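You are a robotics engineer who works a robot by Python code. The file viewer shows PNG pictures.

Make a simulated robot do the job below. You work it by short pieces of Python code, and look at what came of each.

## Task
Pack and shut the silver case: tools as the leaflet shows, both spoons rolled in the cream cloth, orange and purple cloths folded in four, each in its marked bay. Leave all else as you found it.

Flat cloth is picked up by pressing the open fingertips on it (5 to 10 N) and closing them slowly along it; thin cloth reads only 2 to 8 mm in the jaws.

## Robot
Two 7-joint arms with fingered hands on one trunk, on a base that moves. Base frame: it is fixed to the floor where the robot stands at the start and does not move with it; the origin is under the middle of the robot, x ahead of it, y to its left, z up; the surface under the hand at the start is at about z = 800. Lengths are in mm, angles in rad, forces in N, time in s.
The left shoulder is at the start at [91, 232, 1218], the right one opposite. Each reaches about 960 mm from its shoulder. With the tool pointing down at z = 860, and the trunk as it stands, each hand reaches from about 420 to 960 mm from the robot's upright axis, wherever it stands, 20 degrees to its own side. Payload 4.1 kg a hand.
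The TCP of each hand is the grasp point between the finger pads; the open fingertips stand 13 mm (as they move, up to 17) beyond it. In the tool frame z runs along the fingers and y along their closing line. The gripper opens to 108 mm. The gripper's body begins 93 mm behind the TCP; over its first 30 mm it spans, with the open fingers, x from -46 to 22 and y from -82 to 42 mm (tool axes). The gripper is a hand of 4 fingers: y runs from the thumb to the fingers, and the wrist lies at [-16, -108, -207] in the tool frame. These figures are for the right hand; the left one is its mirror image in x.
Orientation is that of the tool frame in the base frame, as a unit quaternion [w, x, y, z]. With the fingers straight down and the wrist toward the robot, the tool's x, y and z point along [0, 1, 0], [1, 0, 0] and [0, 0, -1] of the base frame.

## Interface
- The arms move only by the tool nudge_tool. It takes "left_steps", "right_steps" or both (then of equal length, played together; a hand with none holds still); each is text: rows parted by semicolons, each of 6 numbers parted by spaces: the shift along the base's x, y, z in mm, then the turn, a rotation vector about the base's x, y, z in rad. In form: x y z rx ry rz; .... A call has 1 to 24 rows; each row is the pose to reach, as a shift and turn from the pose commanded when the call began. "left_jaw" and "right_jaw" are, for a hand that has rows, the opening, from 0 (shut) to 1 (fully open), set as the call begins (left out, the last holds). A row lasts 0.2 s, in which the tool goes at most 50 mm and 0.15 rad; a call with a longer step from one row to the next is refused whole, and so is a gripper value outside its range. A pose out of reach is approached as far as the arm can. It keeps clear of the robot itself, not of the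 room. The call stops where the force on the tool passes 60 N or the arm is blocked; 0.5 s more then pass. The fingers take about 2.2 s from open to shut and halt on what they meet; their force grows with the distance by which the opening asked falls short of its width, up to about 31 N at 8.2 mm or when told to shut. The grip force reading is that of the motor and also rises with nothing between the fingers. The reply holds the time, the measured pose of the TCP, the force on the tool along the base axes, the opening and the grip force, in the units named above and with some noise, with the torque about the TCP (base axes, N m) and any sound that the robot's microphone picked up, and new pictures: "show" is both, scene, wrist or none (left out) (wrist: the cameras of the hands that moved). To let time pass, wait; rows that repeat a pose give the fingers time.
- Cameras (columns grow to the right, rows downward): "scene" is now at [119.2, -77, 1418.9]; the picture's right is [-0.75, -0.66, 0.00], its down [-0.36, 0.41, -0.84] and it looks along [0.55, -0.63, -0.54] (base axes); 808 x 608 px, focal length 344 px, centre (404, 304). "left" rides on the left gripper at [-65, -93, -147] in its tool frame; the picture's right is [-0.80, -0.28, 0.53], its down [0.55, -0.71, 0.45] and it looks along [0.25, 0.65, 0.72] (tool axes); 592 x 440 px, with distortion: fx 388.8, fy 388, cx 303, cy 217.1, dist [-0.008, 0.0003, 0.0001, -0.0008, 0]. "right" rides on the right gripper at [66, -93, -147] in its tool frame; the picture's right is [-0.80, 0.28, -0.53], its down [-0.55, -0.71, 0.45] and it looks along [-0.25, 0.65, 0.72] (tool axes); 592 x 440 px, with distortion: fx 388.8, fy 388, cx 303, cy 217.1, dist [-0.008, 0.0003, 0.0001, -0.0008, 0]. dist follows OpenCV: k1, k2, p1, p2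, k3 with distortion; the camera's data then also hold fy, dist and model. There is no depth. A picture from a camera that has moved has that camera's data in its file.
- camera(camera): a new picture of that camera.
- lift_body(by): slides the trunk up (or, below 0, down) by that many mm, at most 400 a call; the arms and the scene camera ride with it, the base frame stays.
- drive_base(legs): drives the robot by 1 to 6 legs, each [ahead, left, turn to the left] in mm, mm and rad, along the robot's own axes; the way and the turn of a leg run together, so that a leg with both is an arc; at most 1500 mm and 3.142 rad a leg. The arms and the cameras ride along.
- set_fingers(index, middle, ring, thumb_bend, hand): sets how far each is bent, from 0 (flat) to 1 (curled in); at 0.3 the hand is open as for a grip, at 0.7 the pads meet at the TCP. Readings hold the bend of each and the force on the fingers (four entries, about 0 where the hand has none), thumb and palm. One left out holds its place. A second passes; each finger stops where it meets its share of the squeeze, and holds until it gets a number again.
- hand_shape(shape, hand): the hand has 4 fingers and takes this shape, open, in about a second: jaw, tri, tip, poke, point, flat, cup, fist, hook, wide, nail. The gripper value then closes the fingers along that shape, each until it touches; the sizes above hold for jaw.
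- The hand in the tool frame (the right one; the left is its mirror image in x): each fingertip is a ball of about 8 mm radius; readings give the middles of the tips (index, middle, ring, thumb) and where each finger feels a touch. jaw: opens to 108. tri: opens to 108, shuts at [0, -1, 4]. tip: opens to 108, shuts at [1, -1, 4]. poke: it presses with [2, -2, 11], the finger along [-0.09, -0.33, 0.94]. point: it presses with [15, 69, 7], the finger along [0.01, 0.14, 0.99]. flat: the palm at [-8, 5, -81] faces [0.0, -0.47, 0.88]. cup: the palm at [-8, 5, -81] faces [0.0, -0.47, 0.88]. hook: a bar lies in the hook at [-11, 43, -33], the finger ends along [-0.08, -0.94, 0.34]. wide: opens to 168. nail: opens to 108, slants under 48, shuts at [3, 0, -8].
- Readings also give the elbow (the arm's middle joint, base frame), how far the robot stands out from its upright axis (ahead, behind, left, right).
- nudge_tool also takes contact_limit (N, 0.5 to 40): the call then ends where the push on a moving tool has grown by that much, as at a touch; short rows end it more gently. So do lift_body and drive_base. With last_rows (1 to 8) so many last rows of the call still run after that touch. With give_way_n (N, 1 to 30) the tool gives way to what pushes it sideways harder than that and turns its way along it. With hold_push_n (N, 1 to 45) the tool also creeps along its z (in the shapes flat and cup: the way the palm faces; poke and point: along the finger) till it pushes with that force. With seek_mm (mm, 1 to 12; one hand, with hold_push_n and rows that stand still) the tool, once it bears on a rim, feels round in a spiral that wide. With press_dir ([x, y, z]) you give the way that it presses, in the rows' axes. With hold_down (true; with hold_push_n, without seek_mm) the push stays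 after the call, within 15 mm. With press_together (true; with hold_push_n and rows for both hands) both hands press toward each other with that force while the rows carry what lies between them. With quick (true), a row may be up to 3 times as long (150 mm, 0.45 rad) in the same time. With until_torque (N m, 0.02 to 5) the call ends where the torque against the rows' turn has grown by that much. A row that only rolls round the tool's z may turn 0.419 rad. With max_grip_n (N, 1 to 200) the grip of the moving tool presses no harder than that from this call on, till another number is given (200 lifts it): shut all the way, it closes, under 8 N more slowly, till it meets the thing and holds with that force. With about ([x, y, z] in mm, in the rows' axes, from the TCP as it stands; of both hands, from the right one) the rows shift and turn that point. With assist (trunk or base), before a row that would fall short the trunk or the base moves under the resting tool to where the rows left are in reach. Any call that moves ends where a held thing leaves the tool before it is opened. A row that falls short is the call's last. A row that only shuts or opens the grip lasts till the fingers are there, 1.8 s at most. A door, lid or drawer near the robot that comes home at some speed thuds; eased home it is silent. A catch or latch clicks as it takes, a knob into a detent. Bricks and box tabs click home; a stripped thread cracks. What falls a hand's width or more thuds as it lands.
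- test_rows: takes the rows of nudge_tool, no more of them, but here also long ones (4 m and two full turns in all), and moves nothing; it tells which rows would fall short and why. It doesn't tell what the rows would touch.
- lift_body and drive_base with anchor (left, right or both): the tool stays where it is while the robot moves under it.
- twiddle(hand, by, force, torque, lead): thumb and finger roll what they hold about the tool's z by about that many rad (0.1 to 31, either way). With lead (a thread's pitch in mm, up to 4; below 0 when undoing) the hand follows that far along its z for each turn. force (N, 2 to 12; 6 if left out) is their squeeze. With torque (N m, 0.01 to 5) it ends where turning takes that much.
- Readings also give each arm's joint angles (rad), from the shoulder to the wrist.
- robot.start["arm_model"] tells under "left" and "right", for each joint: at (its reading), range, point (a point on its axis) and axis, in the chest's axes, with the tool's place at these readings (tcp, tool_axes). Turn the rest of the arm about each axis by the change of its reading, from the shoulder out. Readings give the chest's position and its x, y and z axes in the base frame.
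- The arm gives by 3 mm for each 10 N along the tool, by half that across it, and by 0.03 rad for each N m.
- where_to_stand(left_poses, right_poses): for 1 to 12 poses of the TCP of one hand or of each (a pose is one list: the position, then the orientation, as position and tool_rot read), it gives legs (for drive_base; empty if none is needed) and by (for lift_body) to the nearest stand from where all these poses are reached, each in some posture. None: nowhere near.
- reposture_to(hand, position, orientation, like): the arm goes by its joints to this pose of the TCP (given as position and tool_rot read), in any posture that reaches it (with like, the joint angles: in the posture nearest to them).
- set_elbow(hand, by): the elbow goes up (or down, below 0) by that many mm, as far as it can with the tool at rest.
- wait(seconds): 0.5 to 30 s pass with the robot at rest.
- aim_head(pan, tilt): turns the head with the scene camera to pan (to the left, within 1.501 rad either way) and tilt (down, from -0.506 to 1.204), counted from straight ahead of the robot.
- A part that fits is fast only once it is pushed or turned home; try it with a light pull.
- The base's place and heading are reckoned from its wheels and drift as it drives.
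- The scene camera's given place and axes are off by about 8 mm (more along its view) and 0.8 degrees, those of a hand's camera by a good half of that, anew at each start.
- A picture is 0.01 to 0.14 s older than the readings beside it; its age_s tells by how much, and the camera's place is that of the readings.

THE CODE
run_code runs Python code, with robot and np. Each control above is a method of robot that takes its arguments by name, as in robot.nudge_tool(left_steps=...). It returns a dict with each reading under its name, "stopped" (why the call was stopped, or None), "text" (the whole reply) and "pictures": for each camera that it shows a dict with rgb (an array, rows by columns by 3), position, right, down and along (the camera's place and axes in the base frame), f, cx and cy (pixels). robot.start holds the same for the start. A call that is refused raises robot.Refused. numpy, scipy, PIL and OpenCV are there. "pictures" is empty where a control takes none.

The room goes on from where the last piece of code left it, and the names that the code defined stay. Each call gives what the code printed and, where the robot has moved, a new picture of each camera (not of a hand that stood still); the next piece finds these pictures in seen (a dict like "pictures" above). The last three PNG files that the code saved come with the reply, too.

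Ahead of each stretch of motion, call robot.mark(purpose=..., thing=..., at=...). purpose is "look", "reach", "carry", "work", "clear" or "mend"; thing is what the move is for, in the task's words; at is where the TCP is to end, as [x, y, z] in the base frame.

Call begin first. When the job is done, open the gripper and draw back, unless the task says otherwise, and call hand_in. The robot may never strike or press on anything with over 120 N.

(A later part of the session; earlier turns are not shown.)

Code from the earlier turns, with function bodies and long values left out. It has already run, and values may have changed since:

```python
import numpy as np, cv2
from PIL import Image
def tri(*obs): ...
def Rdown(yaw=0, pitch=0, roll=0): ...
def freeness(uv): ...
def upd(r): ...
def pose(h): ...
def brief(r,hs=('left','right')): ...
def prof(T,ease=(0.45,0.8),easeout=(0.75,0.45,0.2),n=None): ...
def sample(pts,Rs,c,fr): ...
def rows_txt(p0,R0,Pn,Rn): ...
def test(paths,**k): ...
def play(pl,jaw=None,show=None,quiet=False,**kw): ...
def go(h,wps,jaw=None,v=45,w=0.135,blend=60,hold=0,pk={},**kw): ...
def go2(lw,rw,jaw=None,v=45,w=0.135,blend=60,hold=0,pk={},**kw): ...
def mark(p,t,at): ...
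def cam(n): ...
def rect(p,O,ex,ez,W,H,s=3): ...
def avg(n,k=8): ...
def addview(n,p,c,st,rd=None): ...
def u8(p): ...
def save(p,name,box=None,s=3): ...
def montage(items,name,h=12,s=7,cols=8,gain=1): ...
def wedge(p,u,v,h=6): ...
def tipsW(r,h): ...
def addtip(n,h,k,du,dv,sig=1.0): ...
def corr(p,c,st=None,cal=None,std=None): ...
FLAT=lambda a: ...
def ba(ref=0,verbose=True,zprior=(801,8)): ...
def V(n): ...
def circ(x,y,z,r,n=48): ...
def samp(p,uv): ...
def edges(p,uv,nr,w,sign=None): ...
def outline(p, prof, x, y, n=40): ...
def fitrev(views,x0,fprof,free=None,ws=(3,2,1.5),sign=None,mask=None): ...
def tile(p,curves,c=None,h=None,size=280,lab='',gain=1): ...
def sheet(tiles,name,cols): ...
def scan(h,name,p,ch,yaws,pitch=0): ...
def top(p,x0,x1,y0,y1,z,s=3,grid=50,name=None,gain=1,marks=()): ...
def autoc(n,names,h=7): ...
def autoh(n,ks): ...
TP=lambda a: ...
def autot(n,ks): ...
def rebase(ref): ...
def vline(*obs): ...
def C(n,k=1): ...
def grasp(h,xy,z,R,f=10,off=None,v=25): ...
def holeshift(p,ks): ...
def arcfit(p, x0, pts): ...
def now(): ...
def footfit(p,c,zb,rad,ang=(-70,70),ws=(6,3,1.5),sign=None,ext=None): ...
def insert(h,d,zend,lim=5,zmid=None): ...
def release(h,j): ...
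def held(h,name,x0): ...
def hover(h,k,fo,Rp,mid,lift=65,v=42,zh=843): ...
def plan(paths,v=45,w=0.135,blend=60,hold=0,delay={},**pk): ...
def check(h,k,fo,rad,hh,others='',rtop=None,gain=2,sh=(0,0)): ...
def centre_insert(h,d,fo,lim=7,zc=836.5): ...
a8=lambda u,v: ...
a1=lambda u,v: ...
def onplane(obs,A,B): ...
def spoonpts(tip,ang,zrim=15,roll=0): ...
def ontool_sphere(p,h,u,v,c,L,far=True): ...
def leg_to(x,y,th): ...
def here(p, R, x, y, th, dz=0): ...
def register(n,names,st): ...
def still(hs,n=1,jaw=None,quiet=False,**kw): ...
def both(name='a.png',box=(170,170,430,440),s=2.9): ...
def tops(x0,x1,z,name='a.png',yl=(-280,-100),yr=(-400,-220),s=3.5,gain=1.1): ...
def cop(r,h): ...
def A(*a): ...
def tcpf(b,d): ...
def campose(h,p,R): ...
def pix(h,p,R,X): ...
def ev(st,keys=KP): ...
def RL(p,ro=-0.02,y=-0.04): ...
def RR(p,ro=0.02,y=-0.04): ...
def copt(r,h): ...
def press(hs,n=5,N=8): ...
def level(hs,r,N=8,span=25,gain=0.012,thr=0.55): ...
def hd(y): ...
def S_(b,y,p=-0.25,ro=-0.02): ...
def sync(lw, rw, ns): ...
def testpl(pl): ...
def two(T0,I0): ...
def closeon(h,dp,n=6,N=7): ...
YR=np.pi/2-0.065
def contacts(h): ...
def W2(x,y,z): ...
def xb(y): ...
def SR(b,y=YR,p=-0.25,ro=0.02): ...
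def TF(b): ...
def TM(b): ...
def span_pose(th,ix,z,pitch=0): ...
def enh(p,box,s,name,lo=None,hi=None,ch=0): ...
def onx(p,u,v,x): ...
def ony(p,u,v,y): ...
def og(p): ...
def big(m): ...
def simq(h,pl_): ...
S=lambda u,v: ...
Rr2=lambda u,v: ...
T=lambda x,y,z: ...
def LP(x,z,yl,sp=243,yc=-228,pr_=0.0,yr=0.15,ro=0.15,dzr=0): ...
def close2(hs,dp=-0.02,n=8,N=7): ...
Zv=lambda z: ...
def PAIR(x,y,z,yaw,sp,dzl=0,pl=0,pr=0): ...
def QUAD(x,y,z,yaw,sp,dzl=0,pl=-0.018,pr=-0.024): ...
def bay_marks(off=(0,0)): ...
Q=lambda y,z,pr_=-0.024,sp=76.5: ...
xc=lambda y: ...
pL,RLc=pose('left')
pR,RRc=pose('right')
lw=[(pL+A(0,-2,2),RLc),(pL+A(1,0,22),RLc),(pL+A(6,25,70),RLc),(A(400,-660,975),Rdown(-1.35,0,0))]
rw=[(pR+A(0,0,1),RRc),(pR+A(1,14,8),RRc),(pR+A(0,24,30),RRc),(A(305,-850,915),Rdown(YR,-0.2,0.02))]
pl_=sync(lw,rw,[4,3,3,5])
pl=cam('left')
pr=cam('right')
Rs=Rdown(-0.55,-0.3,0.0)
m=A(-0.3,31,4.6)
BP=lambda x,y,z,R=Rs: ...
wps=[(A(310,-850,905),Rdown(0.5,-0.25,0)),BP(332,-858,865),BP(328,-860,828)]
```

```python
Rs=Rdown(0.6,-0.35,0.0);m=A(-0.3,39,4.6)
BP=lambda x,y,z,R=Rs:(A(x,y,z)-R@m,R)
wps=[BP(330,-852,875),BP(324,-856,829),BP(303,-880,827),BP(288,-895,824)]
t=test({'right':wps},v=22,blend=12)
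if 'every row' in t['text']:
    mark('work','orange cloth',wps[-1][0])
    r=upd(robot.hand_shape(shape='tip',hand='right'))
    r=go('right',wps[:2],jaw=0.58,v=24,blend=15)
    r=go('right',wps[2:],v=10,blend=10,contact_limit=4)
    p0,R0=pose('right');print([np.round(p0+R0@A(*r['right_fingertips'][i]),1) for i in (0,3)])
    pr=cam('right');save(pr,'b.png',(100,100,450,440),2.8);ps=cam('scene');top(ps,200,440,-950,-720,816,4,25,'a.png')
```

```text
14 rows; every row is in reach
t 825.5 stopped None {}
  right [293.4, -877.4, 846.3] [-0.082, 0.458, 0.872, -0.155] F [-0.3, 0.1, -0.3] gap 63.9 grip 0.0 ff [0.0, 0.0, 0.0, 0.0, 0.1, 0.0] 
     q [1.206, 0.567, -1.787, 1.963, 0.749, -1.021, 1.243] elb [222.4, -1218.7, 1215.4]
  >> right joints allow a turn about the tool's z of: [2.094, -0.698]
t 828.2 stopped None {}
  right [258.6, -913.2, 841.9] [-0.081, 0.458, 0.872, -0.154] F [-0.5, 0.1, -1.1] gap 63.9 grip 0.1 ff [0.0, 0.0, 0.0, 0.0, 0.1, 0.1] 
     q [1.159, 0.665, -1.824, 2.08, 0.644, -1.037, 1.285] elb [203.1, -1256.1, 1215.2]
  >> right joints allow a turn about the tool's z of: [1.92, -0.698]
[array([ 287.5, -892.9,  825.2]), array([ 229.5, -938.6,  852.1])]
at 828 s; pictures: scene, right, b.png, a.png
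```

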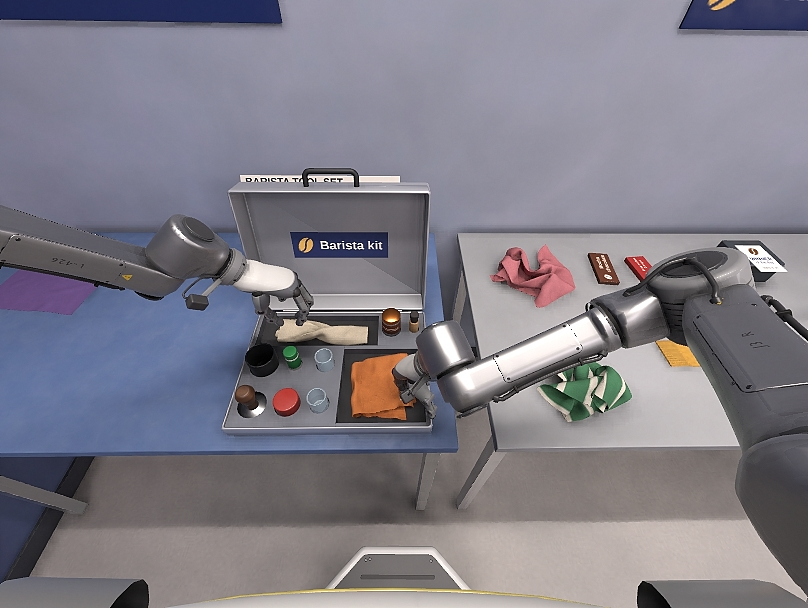

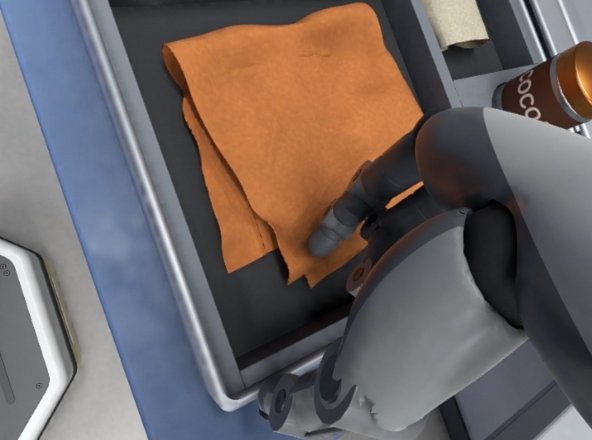

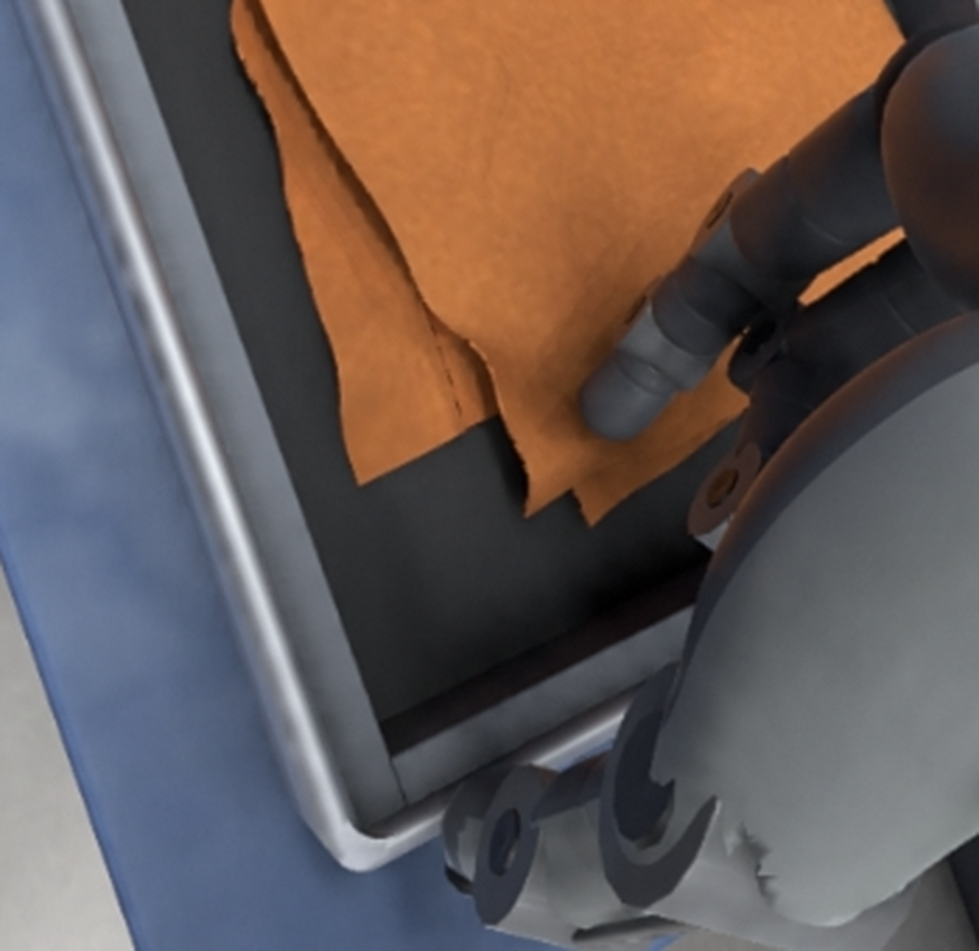

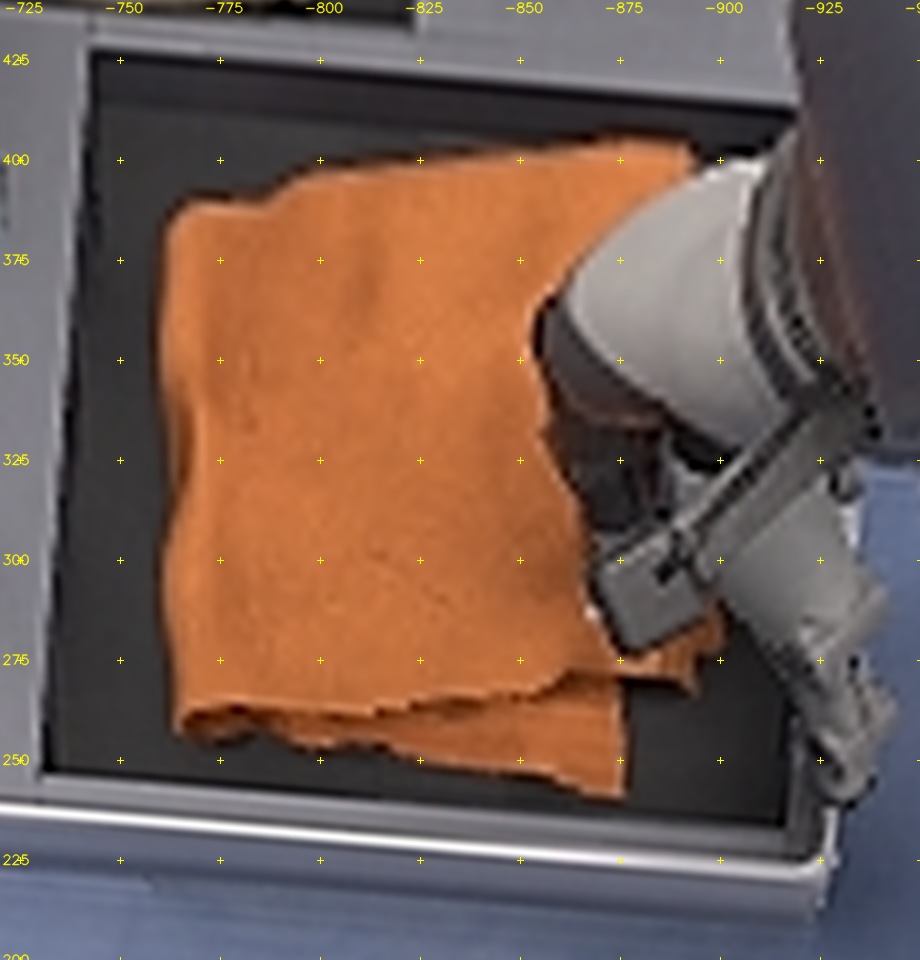

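```python
Rs2=Rdown(0.6,-0.42,0.0)
r=go('right',[BP(288,-902,821,Rs2)],v=6,contact_limit=3)
rows=['%.1f %.1f 0 0 0 0'%(x,0) for x in (0,0,-3,-7,-11,-15,-17)]
r=upd(robot.nudge_tool(right_steps='; '.join(rows),hold_push_n=3,press_dir=[0,0,-1]))
p0,R0=pose('right');print(r['right_wrist_force'],[np.round(p0+R0@A(*r['right_fingertips'][i]),1) for i in (0,3)])
pr=cam('right');save(pr,'b.png',(100,0,450,340),2.8)
```

```text
t 829.1 stopped None {}
  right [260.2, -919.5, 839.9] [-0.096, 0.459, 0.864, -0.182] F [-0.5, -0.8, -1.0] gap 63.9 grip 0.1 ff [0.0, 0.1, 0.1, 0.0, 0.1, 0.0] 
     q [1.189, 0.656, -1.829, 2.056, 0.745, -1.035, 1.248] elb [208.5, -1247.4, 1219.4]
  >> right joints allow a turn about the tool's z of: [1.92, -0.698]
[0.2, -1.1, 2.2] [array([ 270.9, -900.6,  818.6]), array([ 214.8, -944.1,  850.2])]
at 831 s; pictures: scene, right, b.png
```

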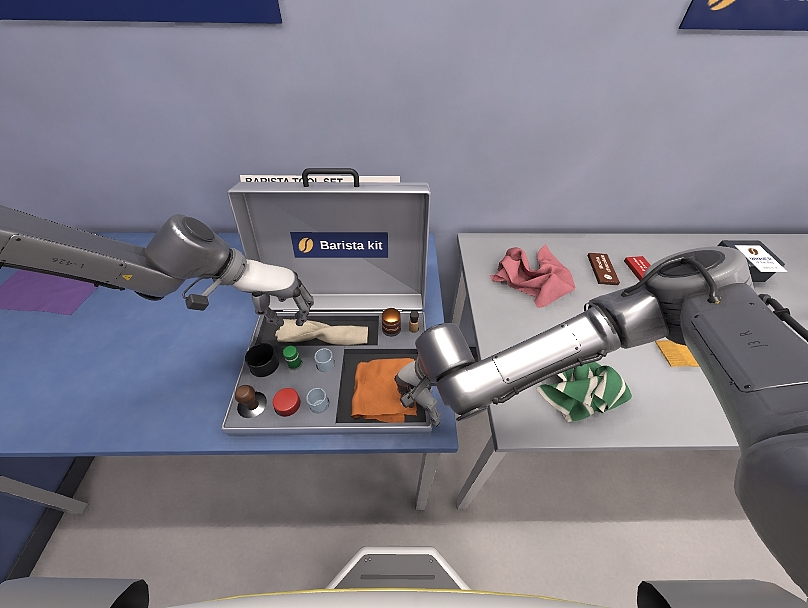

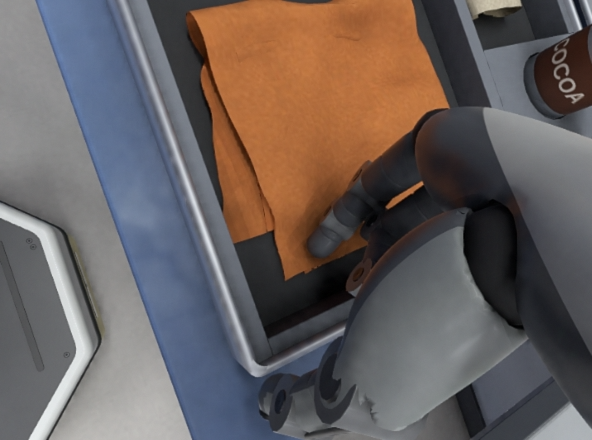

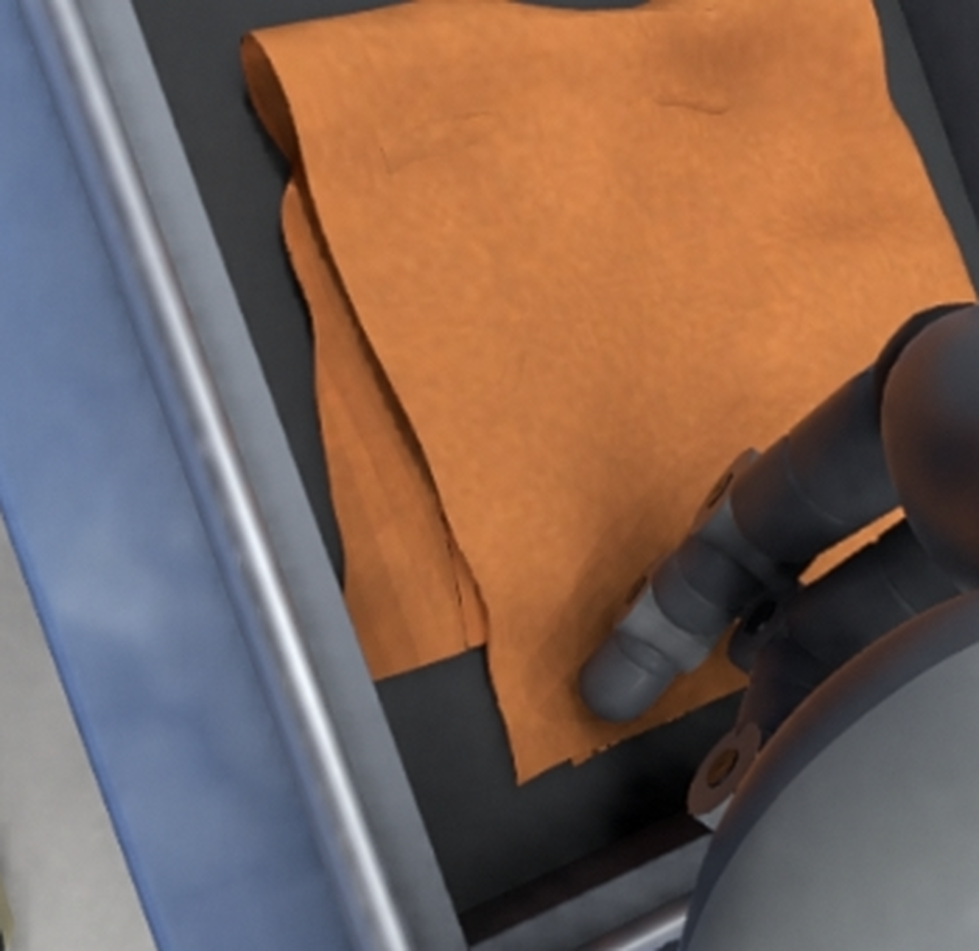

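```python
p0,R0=pose('right')
mark('clear','orange cloth',(330,-985,975))
r=go('right',[(p0+A(0,0,35),R0),(A(330,-985,975),Rdown(-0.1,0,0))],v=32,blend=25)
r=upd(robot.hand_shape(shape='tri',hand='right'))
ps=cam('scene');top(ps,200,440,-950,-720,816,4,25,'a.png');save(cam('left'),'b.png',(330,20,592,260),3.6)
```

```text
t 833.3 stopped None {}
  right [330.4, -985.8, 974.4] [-0.001, 0.742, 0.67, -0.003] F [-0.3, -0.2, -0.6] gap 65.9 grip 0.1 ff [0.0, 0.0, 0.0, 0.1, 0.0, 0.1] 
     q [1.152, 0.885, -1.644, 2.323, 0.421, -1.47, 1.892] elb [170.2, -1322.8, 1251.4]
  >> right joints allow a turn about the tool's z of: [1.222, -1.571]
at 834 s; pictures: scene, right, a.png, b.png
```

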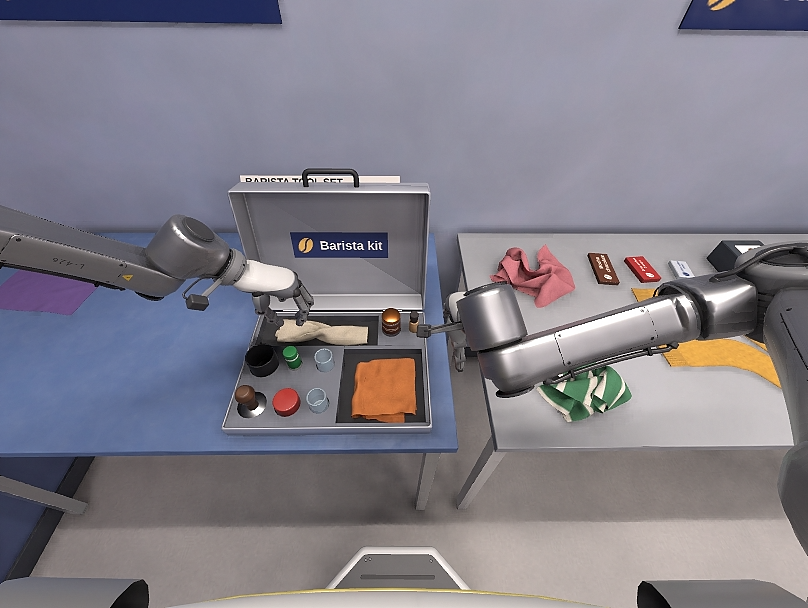

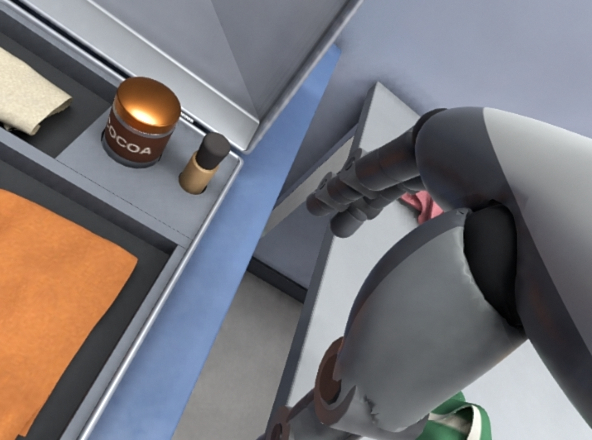

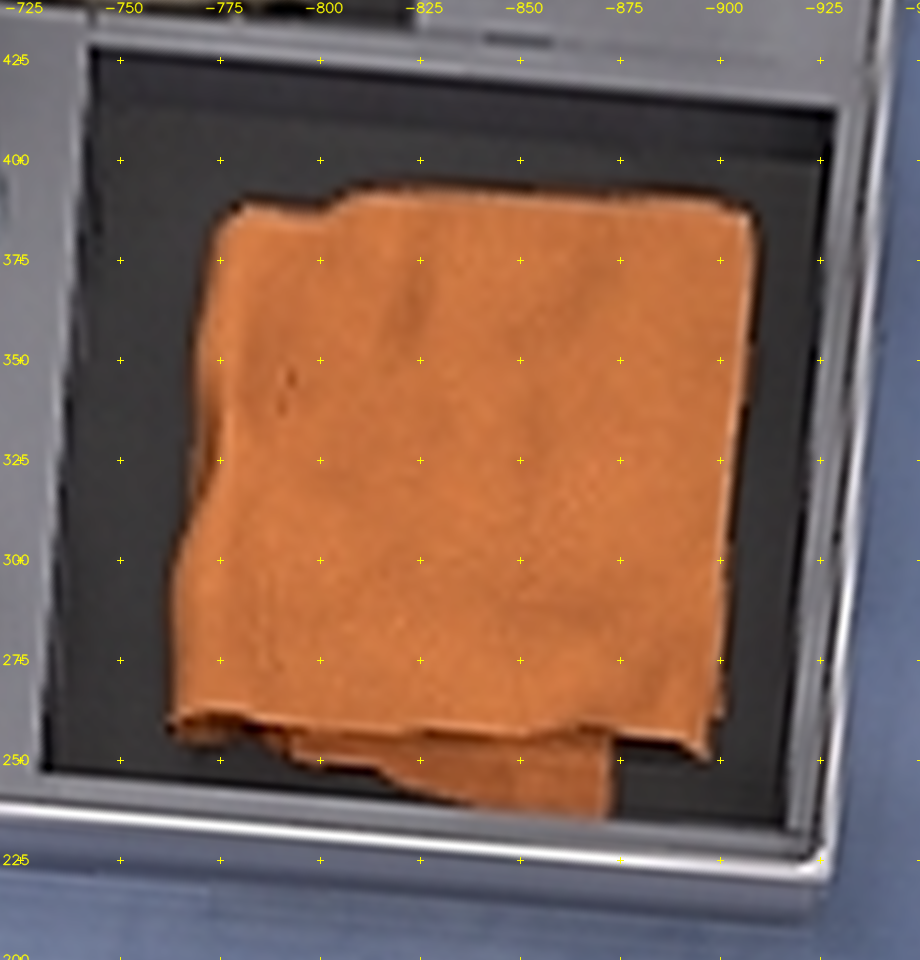

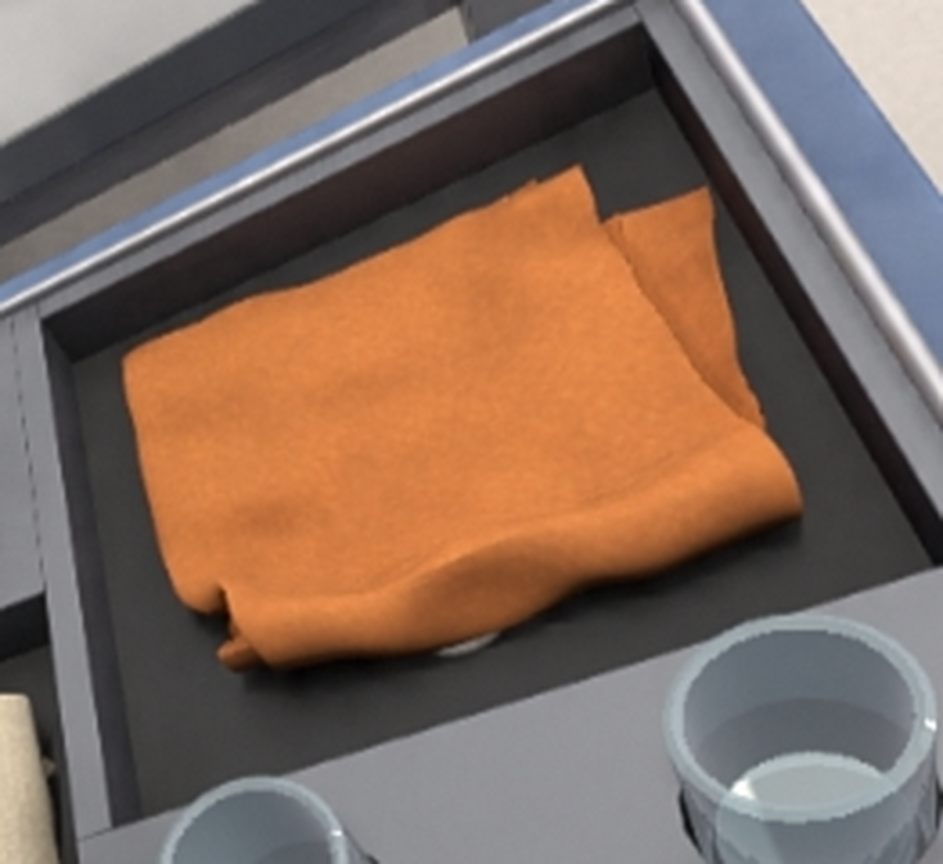

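```python
mark('reach','purple cloth',(650,30,817))
r=upd(robot.drive_base(legs=[[0,465,0]]))
brief(r);print(r['robot x, y, heading'])
ps=cam('scene');top(ps,520,1000,-160,340,802,1.9,50,'a.png')
```

```text
t 837.4 stopped None {}
  left [443.9, -199.7, 976.2] [0.001, 0.995, 0.103, 0.002] F [0.8, -0.8, 0.8] gap 22.9 grip 0.0 ff [0.0, 0.1, 0.0, 0.0, 0.1, 0.0] 
     q [1.578, 1.178, -2.26, 1.789, -0.169, 0.298, 1.443] elb [254.4, 94.0, 1401.5]
  right [370.2, -526.0, 973.3] [0.0, 0.743, 0.669, -0.003] F [-0.5, 0.4, -0.7] gap 105.1 grip 0.0 ff [0.1, 0.1, 0.0, 0.1, 0.0, 0.0] 
     q [1.154, 0.885, -1.644, 2.325, 0.422, -1.471, 1.888] elb [207.3, -860.7, 1249.8]
[-142.7, -372.4, -0.092]
at 837 s; pictures: scene, right, left, a.png
```

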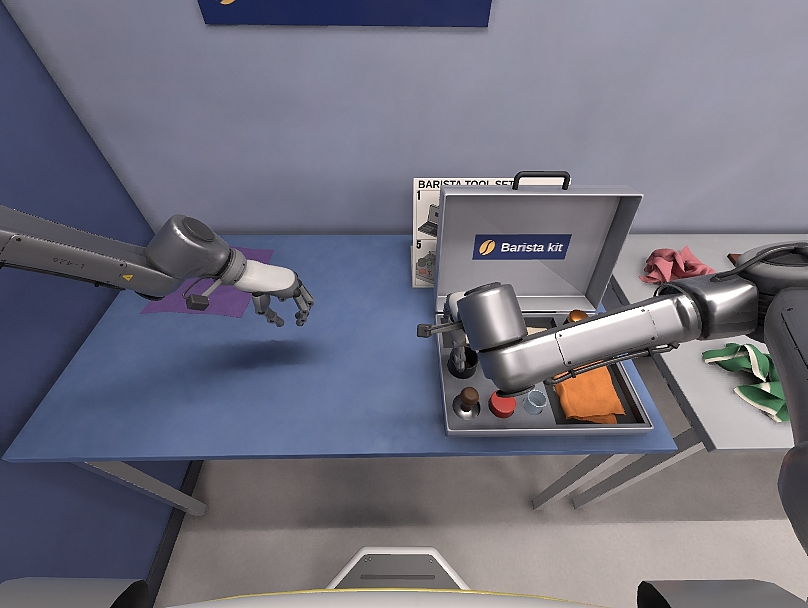

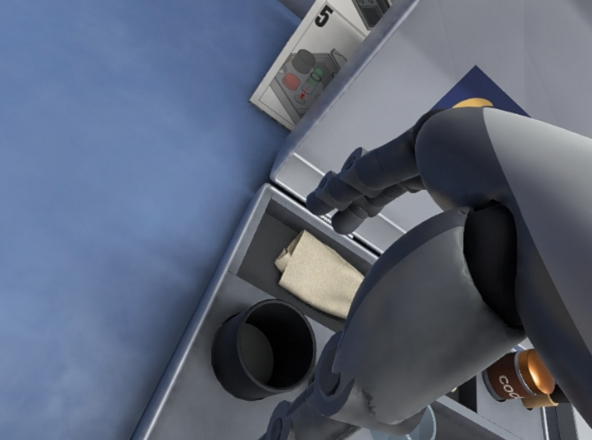

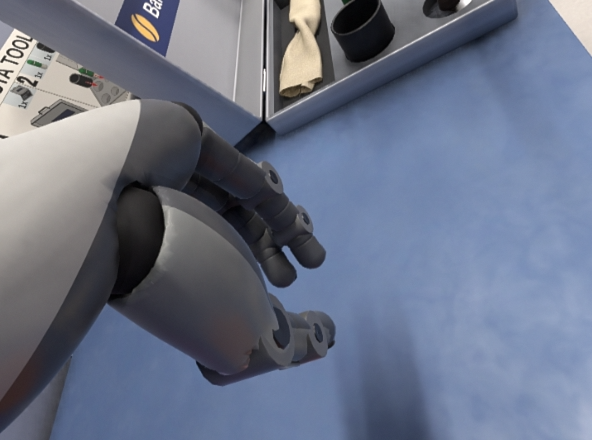

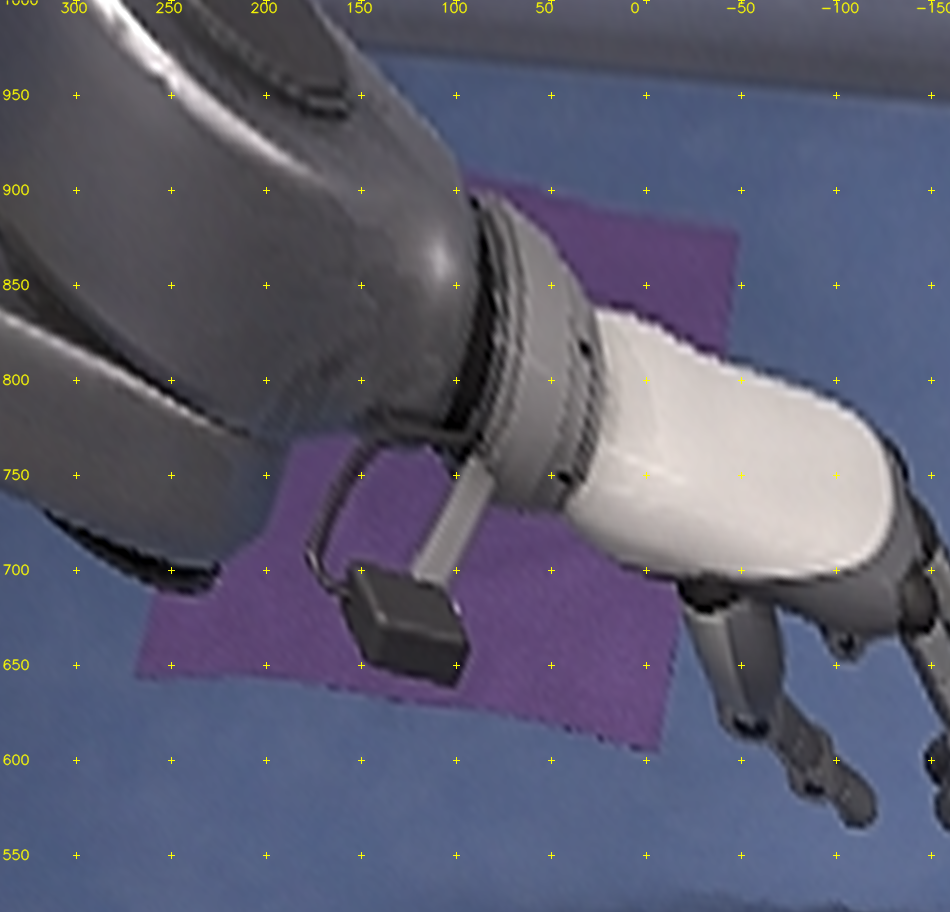

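```python
Rp=Rdown(-0.85,0,-0.02);P0=A(657,28,0)
wps=[(A(590,-40,900),Rdown(-1.0,0,-0.02)),(P0+Zv(845),Rp),(P0+Zv(818),Rp)]
t=test({'left':wps+[(A(325,-315,814),Rp)]})
```

```text
21 rows; left hand would fall short: row 8, 9 (row 8: the arm is stretched; short by 6.0 mm and 0.017 rad; another posture of the arm reaches the last pose; with assist the robot looks for a place from which the rows are in reach)
at 837 s; pictures: scene
```

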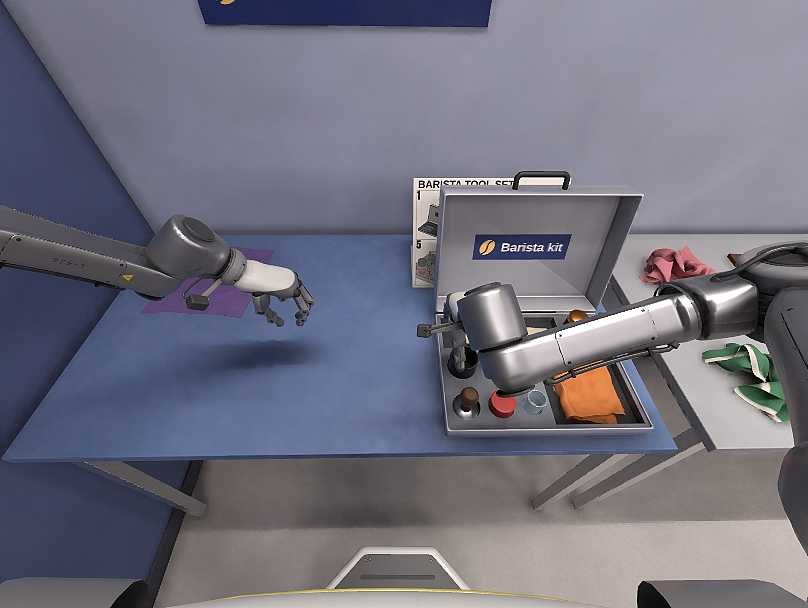

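```python
for yaw in (-0.55,-0.35):
    Rp=Rdown(yaw,0,-0.02);P0=A(661,22,0)
    wps=[(A(580,-50,900),Rdown(-0.8,0,-0.02)),(P0+Zv(845),Rp),(P0+Zv(811),Rp)]
    t=test({'left':wps+[(A(330,-315,814),Rp)]})
```

```text
21 rows; every row is in reach
22 rows; every row is in reach
at 837 s; pictures: scene
```

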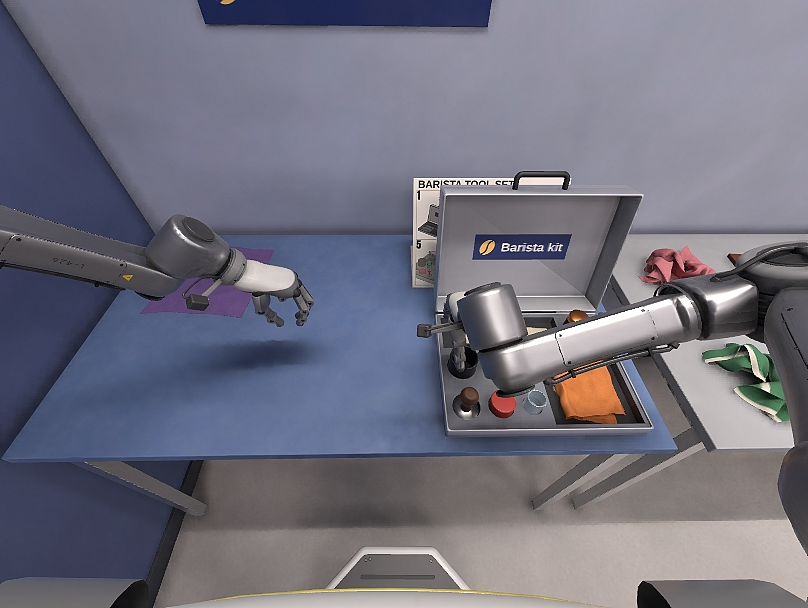

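```python
Rp=Rdown(-0.55,0,-0.02);P0=A(663,22,0)
r=go('left',[(A(580,-50,900),Rdown(-0.8,0,-0.02)),(P0+Zv(842),Rp)],jaw=0.6)
pl=cam('left');top(pl,560,800,-90,150,802,3.6,25,'b.png',marks=[(c[0],c[1],8) for c in contacts('left')])
```

```text
t 839.9 stopped None {}
  left [666.1, 24.2, 839.1] [0.005, 0.873, 0.487, -0.011] F [0.6, 0.8, 0.0] gap 62.6 grip 0.0 ff [0.1, 0.0, 0.1, 0.0, 0.0, 0.0] 
     q [1.073, 0.775, -2.239, 0.44, 0.396, 0.66, 1.621] elb [283.6, 29.1, 1194.0]
  >> left joints allow a turn about the tool's z of: [0.0, -1.92]
at 840 s; pictures: scene, left, b.png
```

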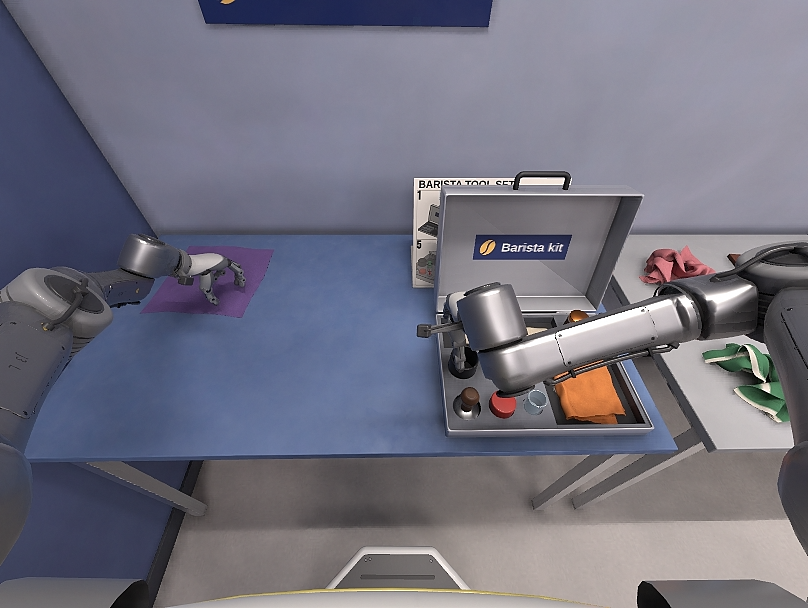

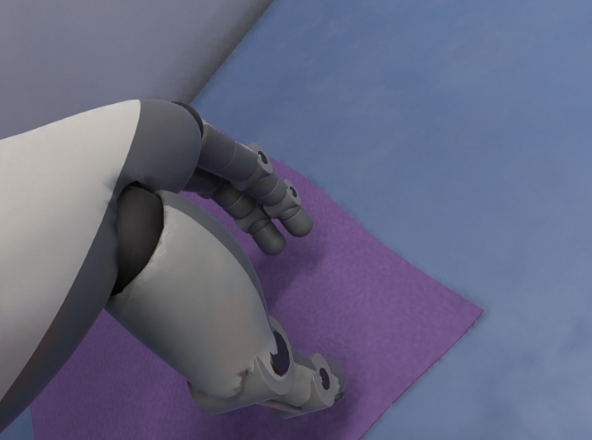

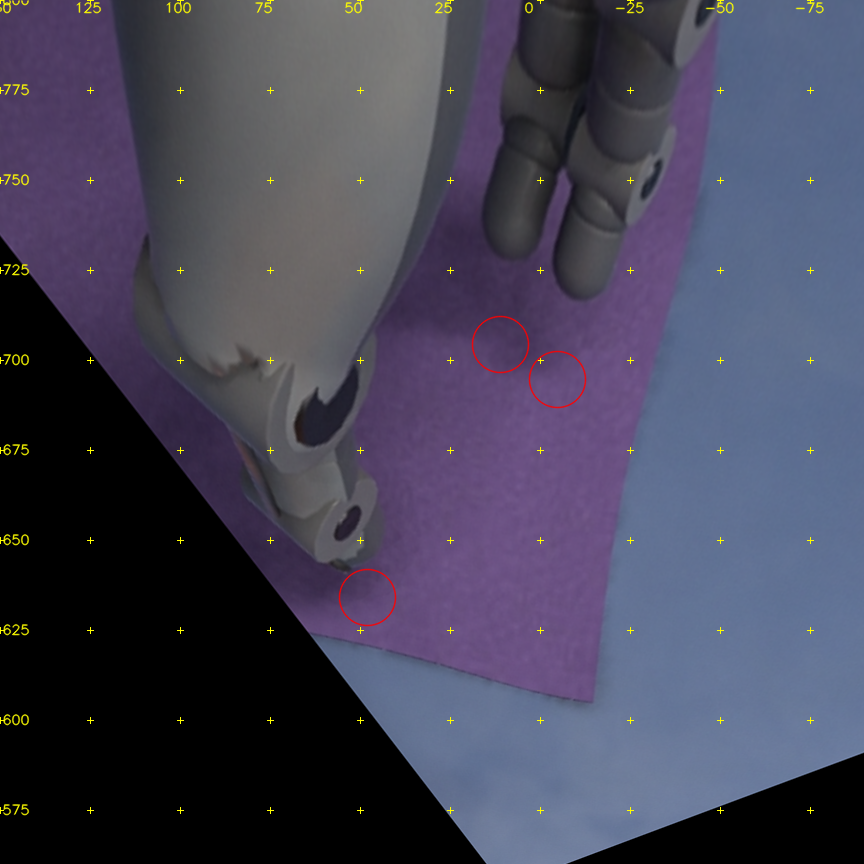

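```python
r=go('left',[(A(665,18,818),Rp)],v=14)
r=press(('left',),2,6)
mark('carry','purple cloth',(340,-315,814))
s_=np.linspace(0,1,25)[1:];vv=np.minimum(1,np.minimum(s_*24/4,(1-s_+1/24)*24/4));f=np.cumsum(vv)/vv.sum()
rows=['%.1f %.1f 0 0 0 %.4f'%(-325*k,-333*k,0.04*k) for k in f]
r=upd(robot.nudge_tool(left_steps='; '.join(rows),hold_push_n=6));brief(r,('left',));print(r['left_fingertips'])
ps=cam('scene');top(ps,220,680,-440,-20,802,2.1,50,'a.png')
```

```text
t 841.1 stopped None {}
  left [665.1, 19.0, 819.3] [0.003, 0.871, 0.491, -0.006] F [0.1, -0.4, -0.4] gap 62.6 grip 0.1 ff [0.0, 0.0, 0.0, 0.1, 0.1, 0.1] 
     q [1.025, 0.717, -2.248, 0.353, 0.429, 0.665, 1.614] elb [275.3, 15.3, 1169.7]
  >> left joints allow a turn about the tool's z of: [0.0, -1.92]
left [664.2, 18.0, 813.8] [  93.7 -116.3   -0.3] [[-9.4, 39.5, 4.2], [9.1, 39.5, 4.5], [26.6, -7.6, -60.0], [3.5, -39.6, 3.2]]
t 847.1 stopped None {}
  left [339.1, -316.0, 814.5] [0.006, 0.861, 0.509, -0.001] F [0.5, 1.1, 6.7] gap 64.4 grip 0.1 ff [0.0, 0.0, 0.0, 0.1, 0.1, 0.0] 
     q [0.86, 0.841, -1.792, 2.053, -0.045, -1.009, 1.655] elb [236.2, 62.2, 1154.5]
  >> left joints allow a turn about the tool's z of: [5.934, -1.745]
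[[-9.4, 39.5, 4.2], [9.1, 39.5, 4.5], [26.6, -7.6, -60.0], [3.5, -39.6, 3.2]]
at 847 s; pictures: scene, left, a.png
```

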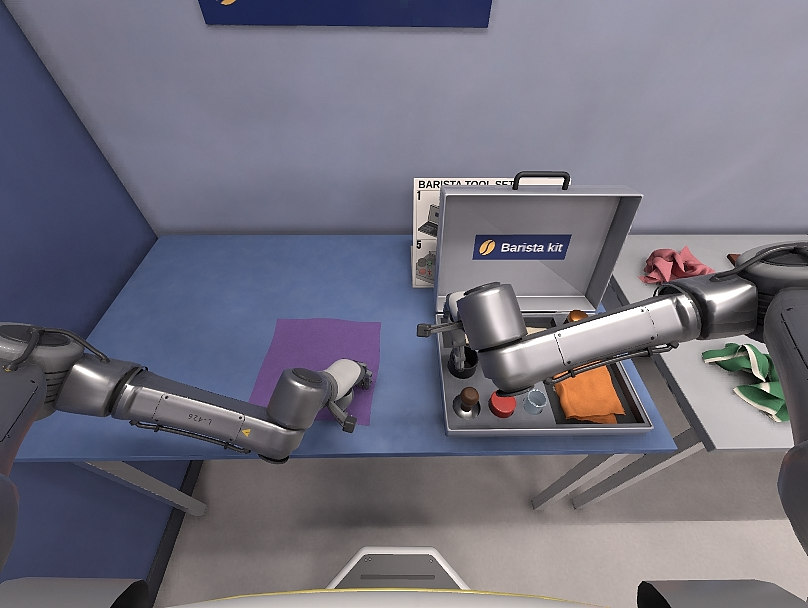

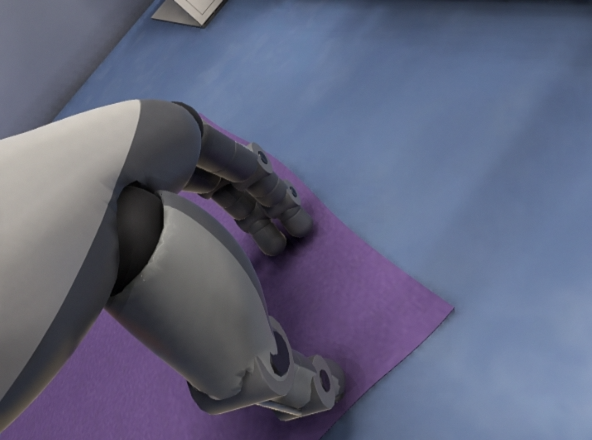

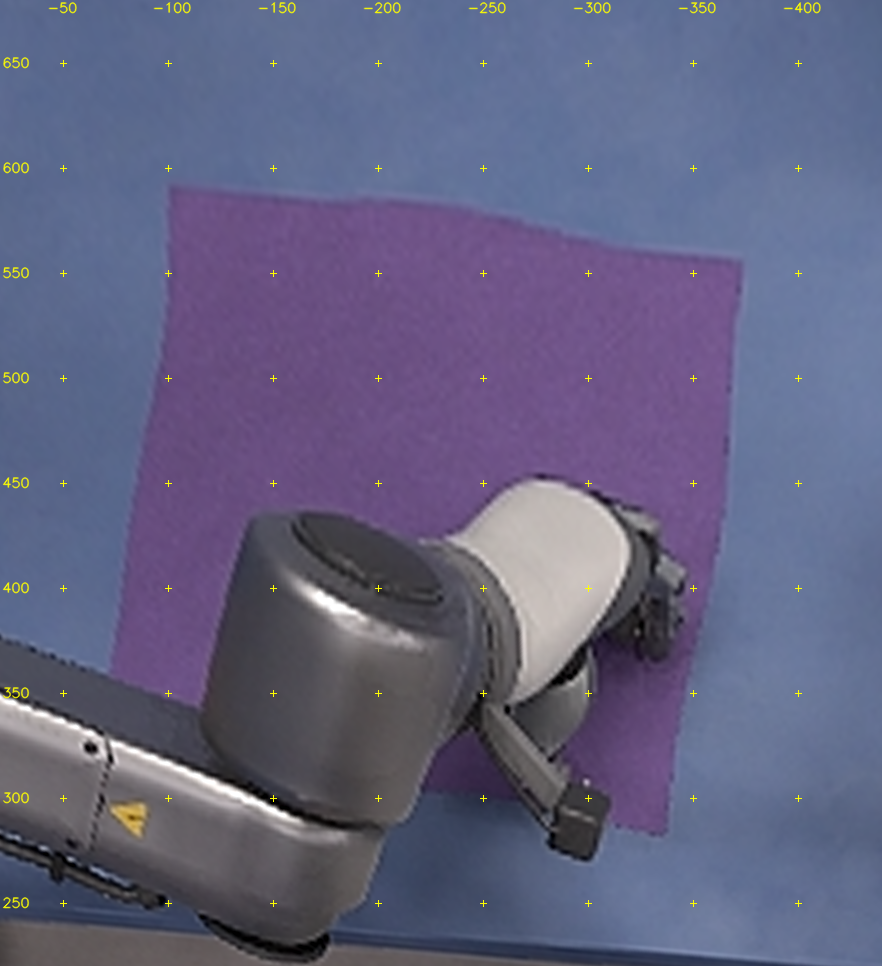

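```python
import inspect
p=cam('scene')
save(p,'s.png')
```

```text
at 847 s; pictures: none, as the robot has not moved
```

View s.png

```text
The path s.png is not an absolute path, it should start with `/`. Maybe you meant /s.png?
```

```python
import os;print(os.getcwd())
save(p,'s1.png',None,1.5)
top(p,200,680,-480,30,802,s=2,name='t.png');
print(pose('left'),pose('right'))
```

```text
/workdir/runs/start0
(array([ 339.1, -316. ,  814.5]), array([[ 0.48,  0.88,  0.  ],
       [ 0.88, -0.48, -0.01],
       [-0.01,  0.01, -1.  ]])) (array([ 370.1, -525. ,  973.7]), array([[ 0.1 ,  0.99, -0.  ],
       [ 0.99, -0.1 , -0.01],
       [-0.01, -0.  , -1.  ]]))
at 847 s; pictures: s1.png, t.png
```

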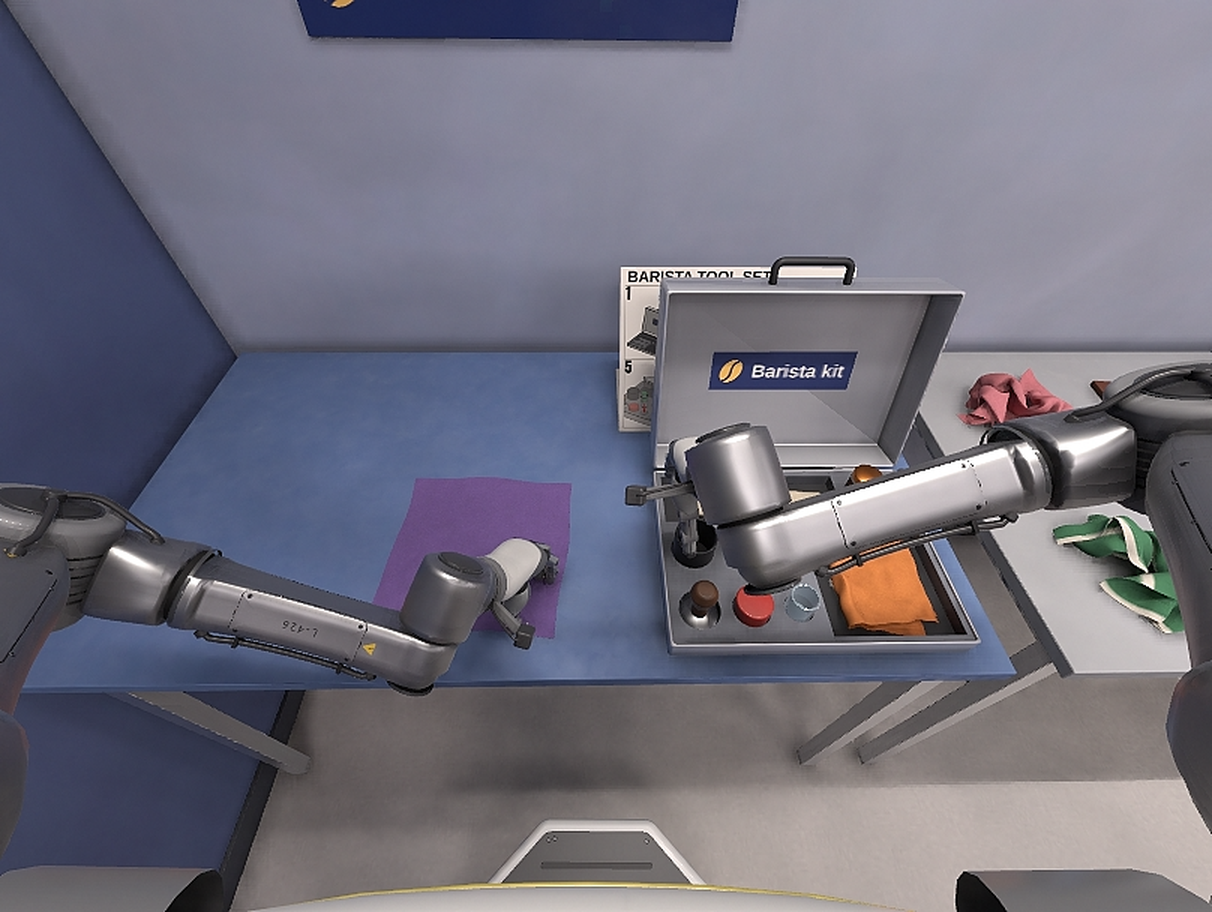

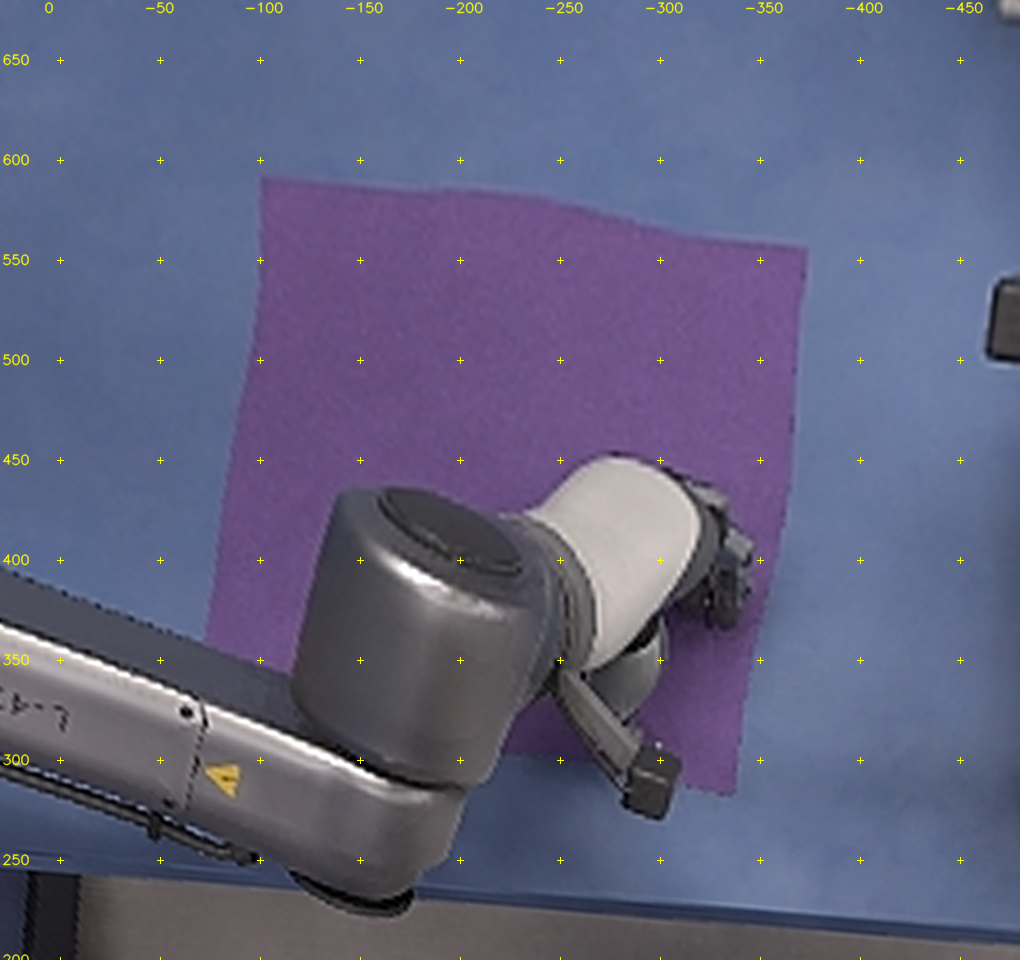

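```python
yw=-0.13
mark('reach','purple cloth',(449,-136,818))
lw=[(A(339,-315,838),pose('left')[1]),(A(385,-235,872),Rdown(-0.3,0,-0.01)),(A(449,-136,875),Rdown(yw,0,-0.02))]
rw=[(A(372,-520,968),pose('right')[1]),(A(395,-432,935),Rdown(yw,0,0.01)),(A(425,-325,875),Rdown(yw,0,0.02))]
pl=sync(lw,rw,[2,3,4])
if testpl(pl):
    r=play(pl,jaw={'left':0.42,'right':0.42})
    pL=cam('left');pR=cam('right');pS=cam('scene')
    a=top(pL,240,640,-420,-20,802,s=1.6);b=top(pR,240,640,-420,-20,802,s=1.6)
    Image.fromarray(np.hstack([a,b])).save('t.png')
    top(pS,240,640,-420,-20,802,s=2,name='t2.png')
```

```text
12 rows; every row is in reach
t 849.8 stopped None {}
  left [447.3, -136.0, 867.9] [0.003, 0.753, 0.658, -0.011] F [-0.3, 0.2, 0.3] gap 45.2 grip 0.0 ff [0.0, 0.0, 0.0, 0.1, 0.0, 0.1] 
     q [0.915, 1.201, -1.689, 2.011, 0.173, -0.82, 1.73] elb [197.9, 148.1, 1253.1]
  right [426.7, -325.5, 874.2] [-0.008, 0.751, 0.66, 0.005] F [0.4, 0.0, -0.2] gap 43.0 grip 0.0 ff [0.0, 0.1, 0.0, 0.0, 0.0, 0.0] 
     q [1.14, 0.288, -1.667, 1.719, 0.436, -1.442, 1.955] elb [268.8, -657.5, 1162.0]
  >> left joints allow a turn about the tool's z of: [6.283, -0.873]
  >> right joints allow a turn about the tool's z of: [1.047, -3.142]
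at 850 s; pictures: scene, right, left, t.png, t2.png
```

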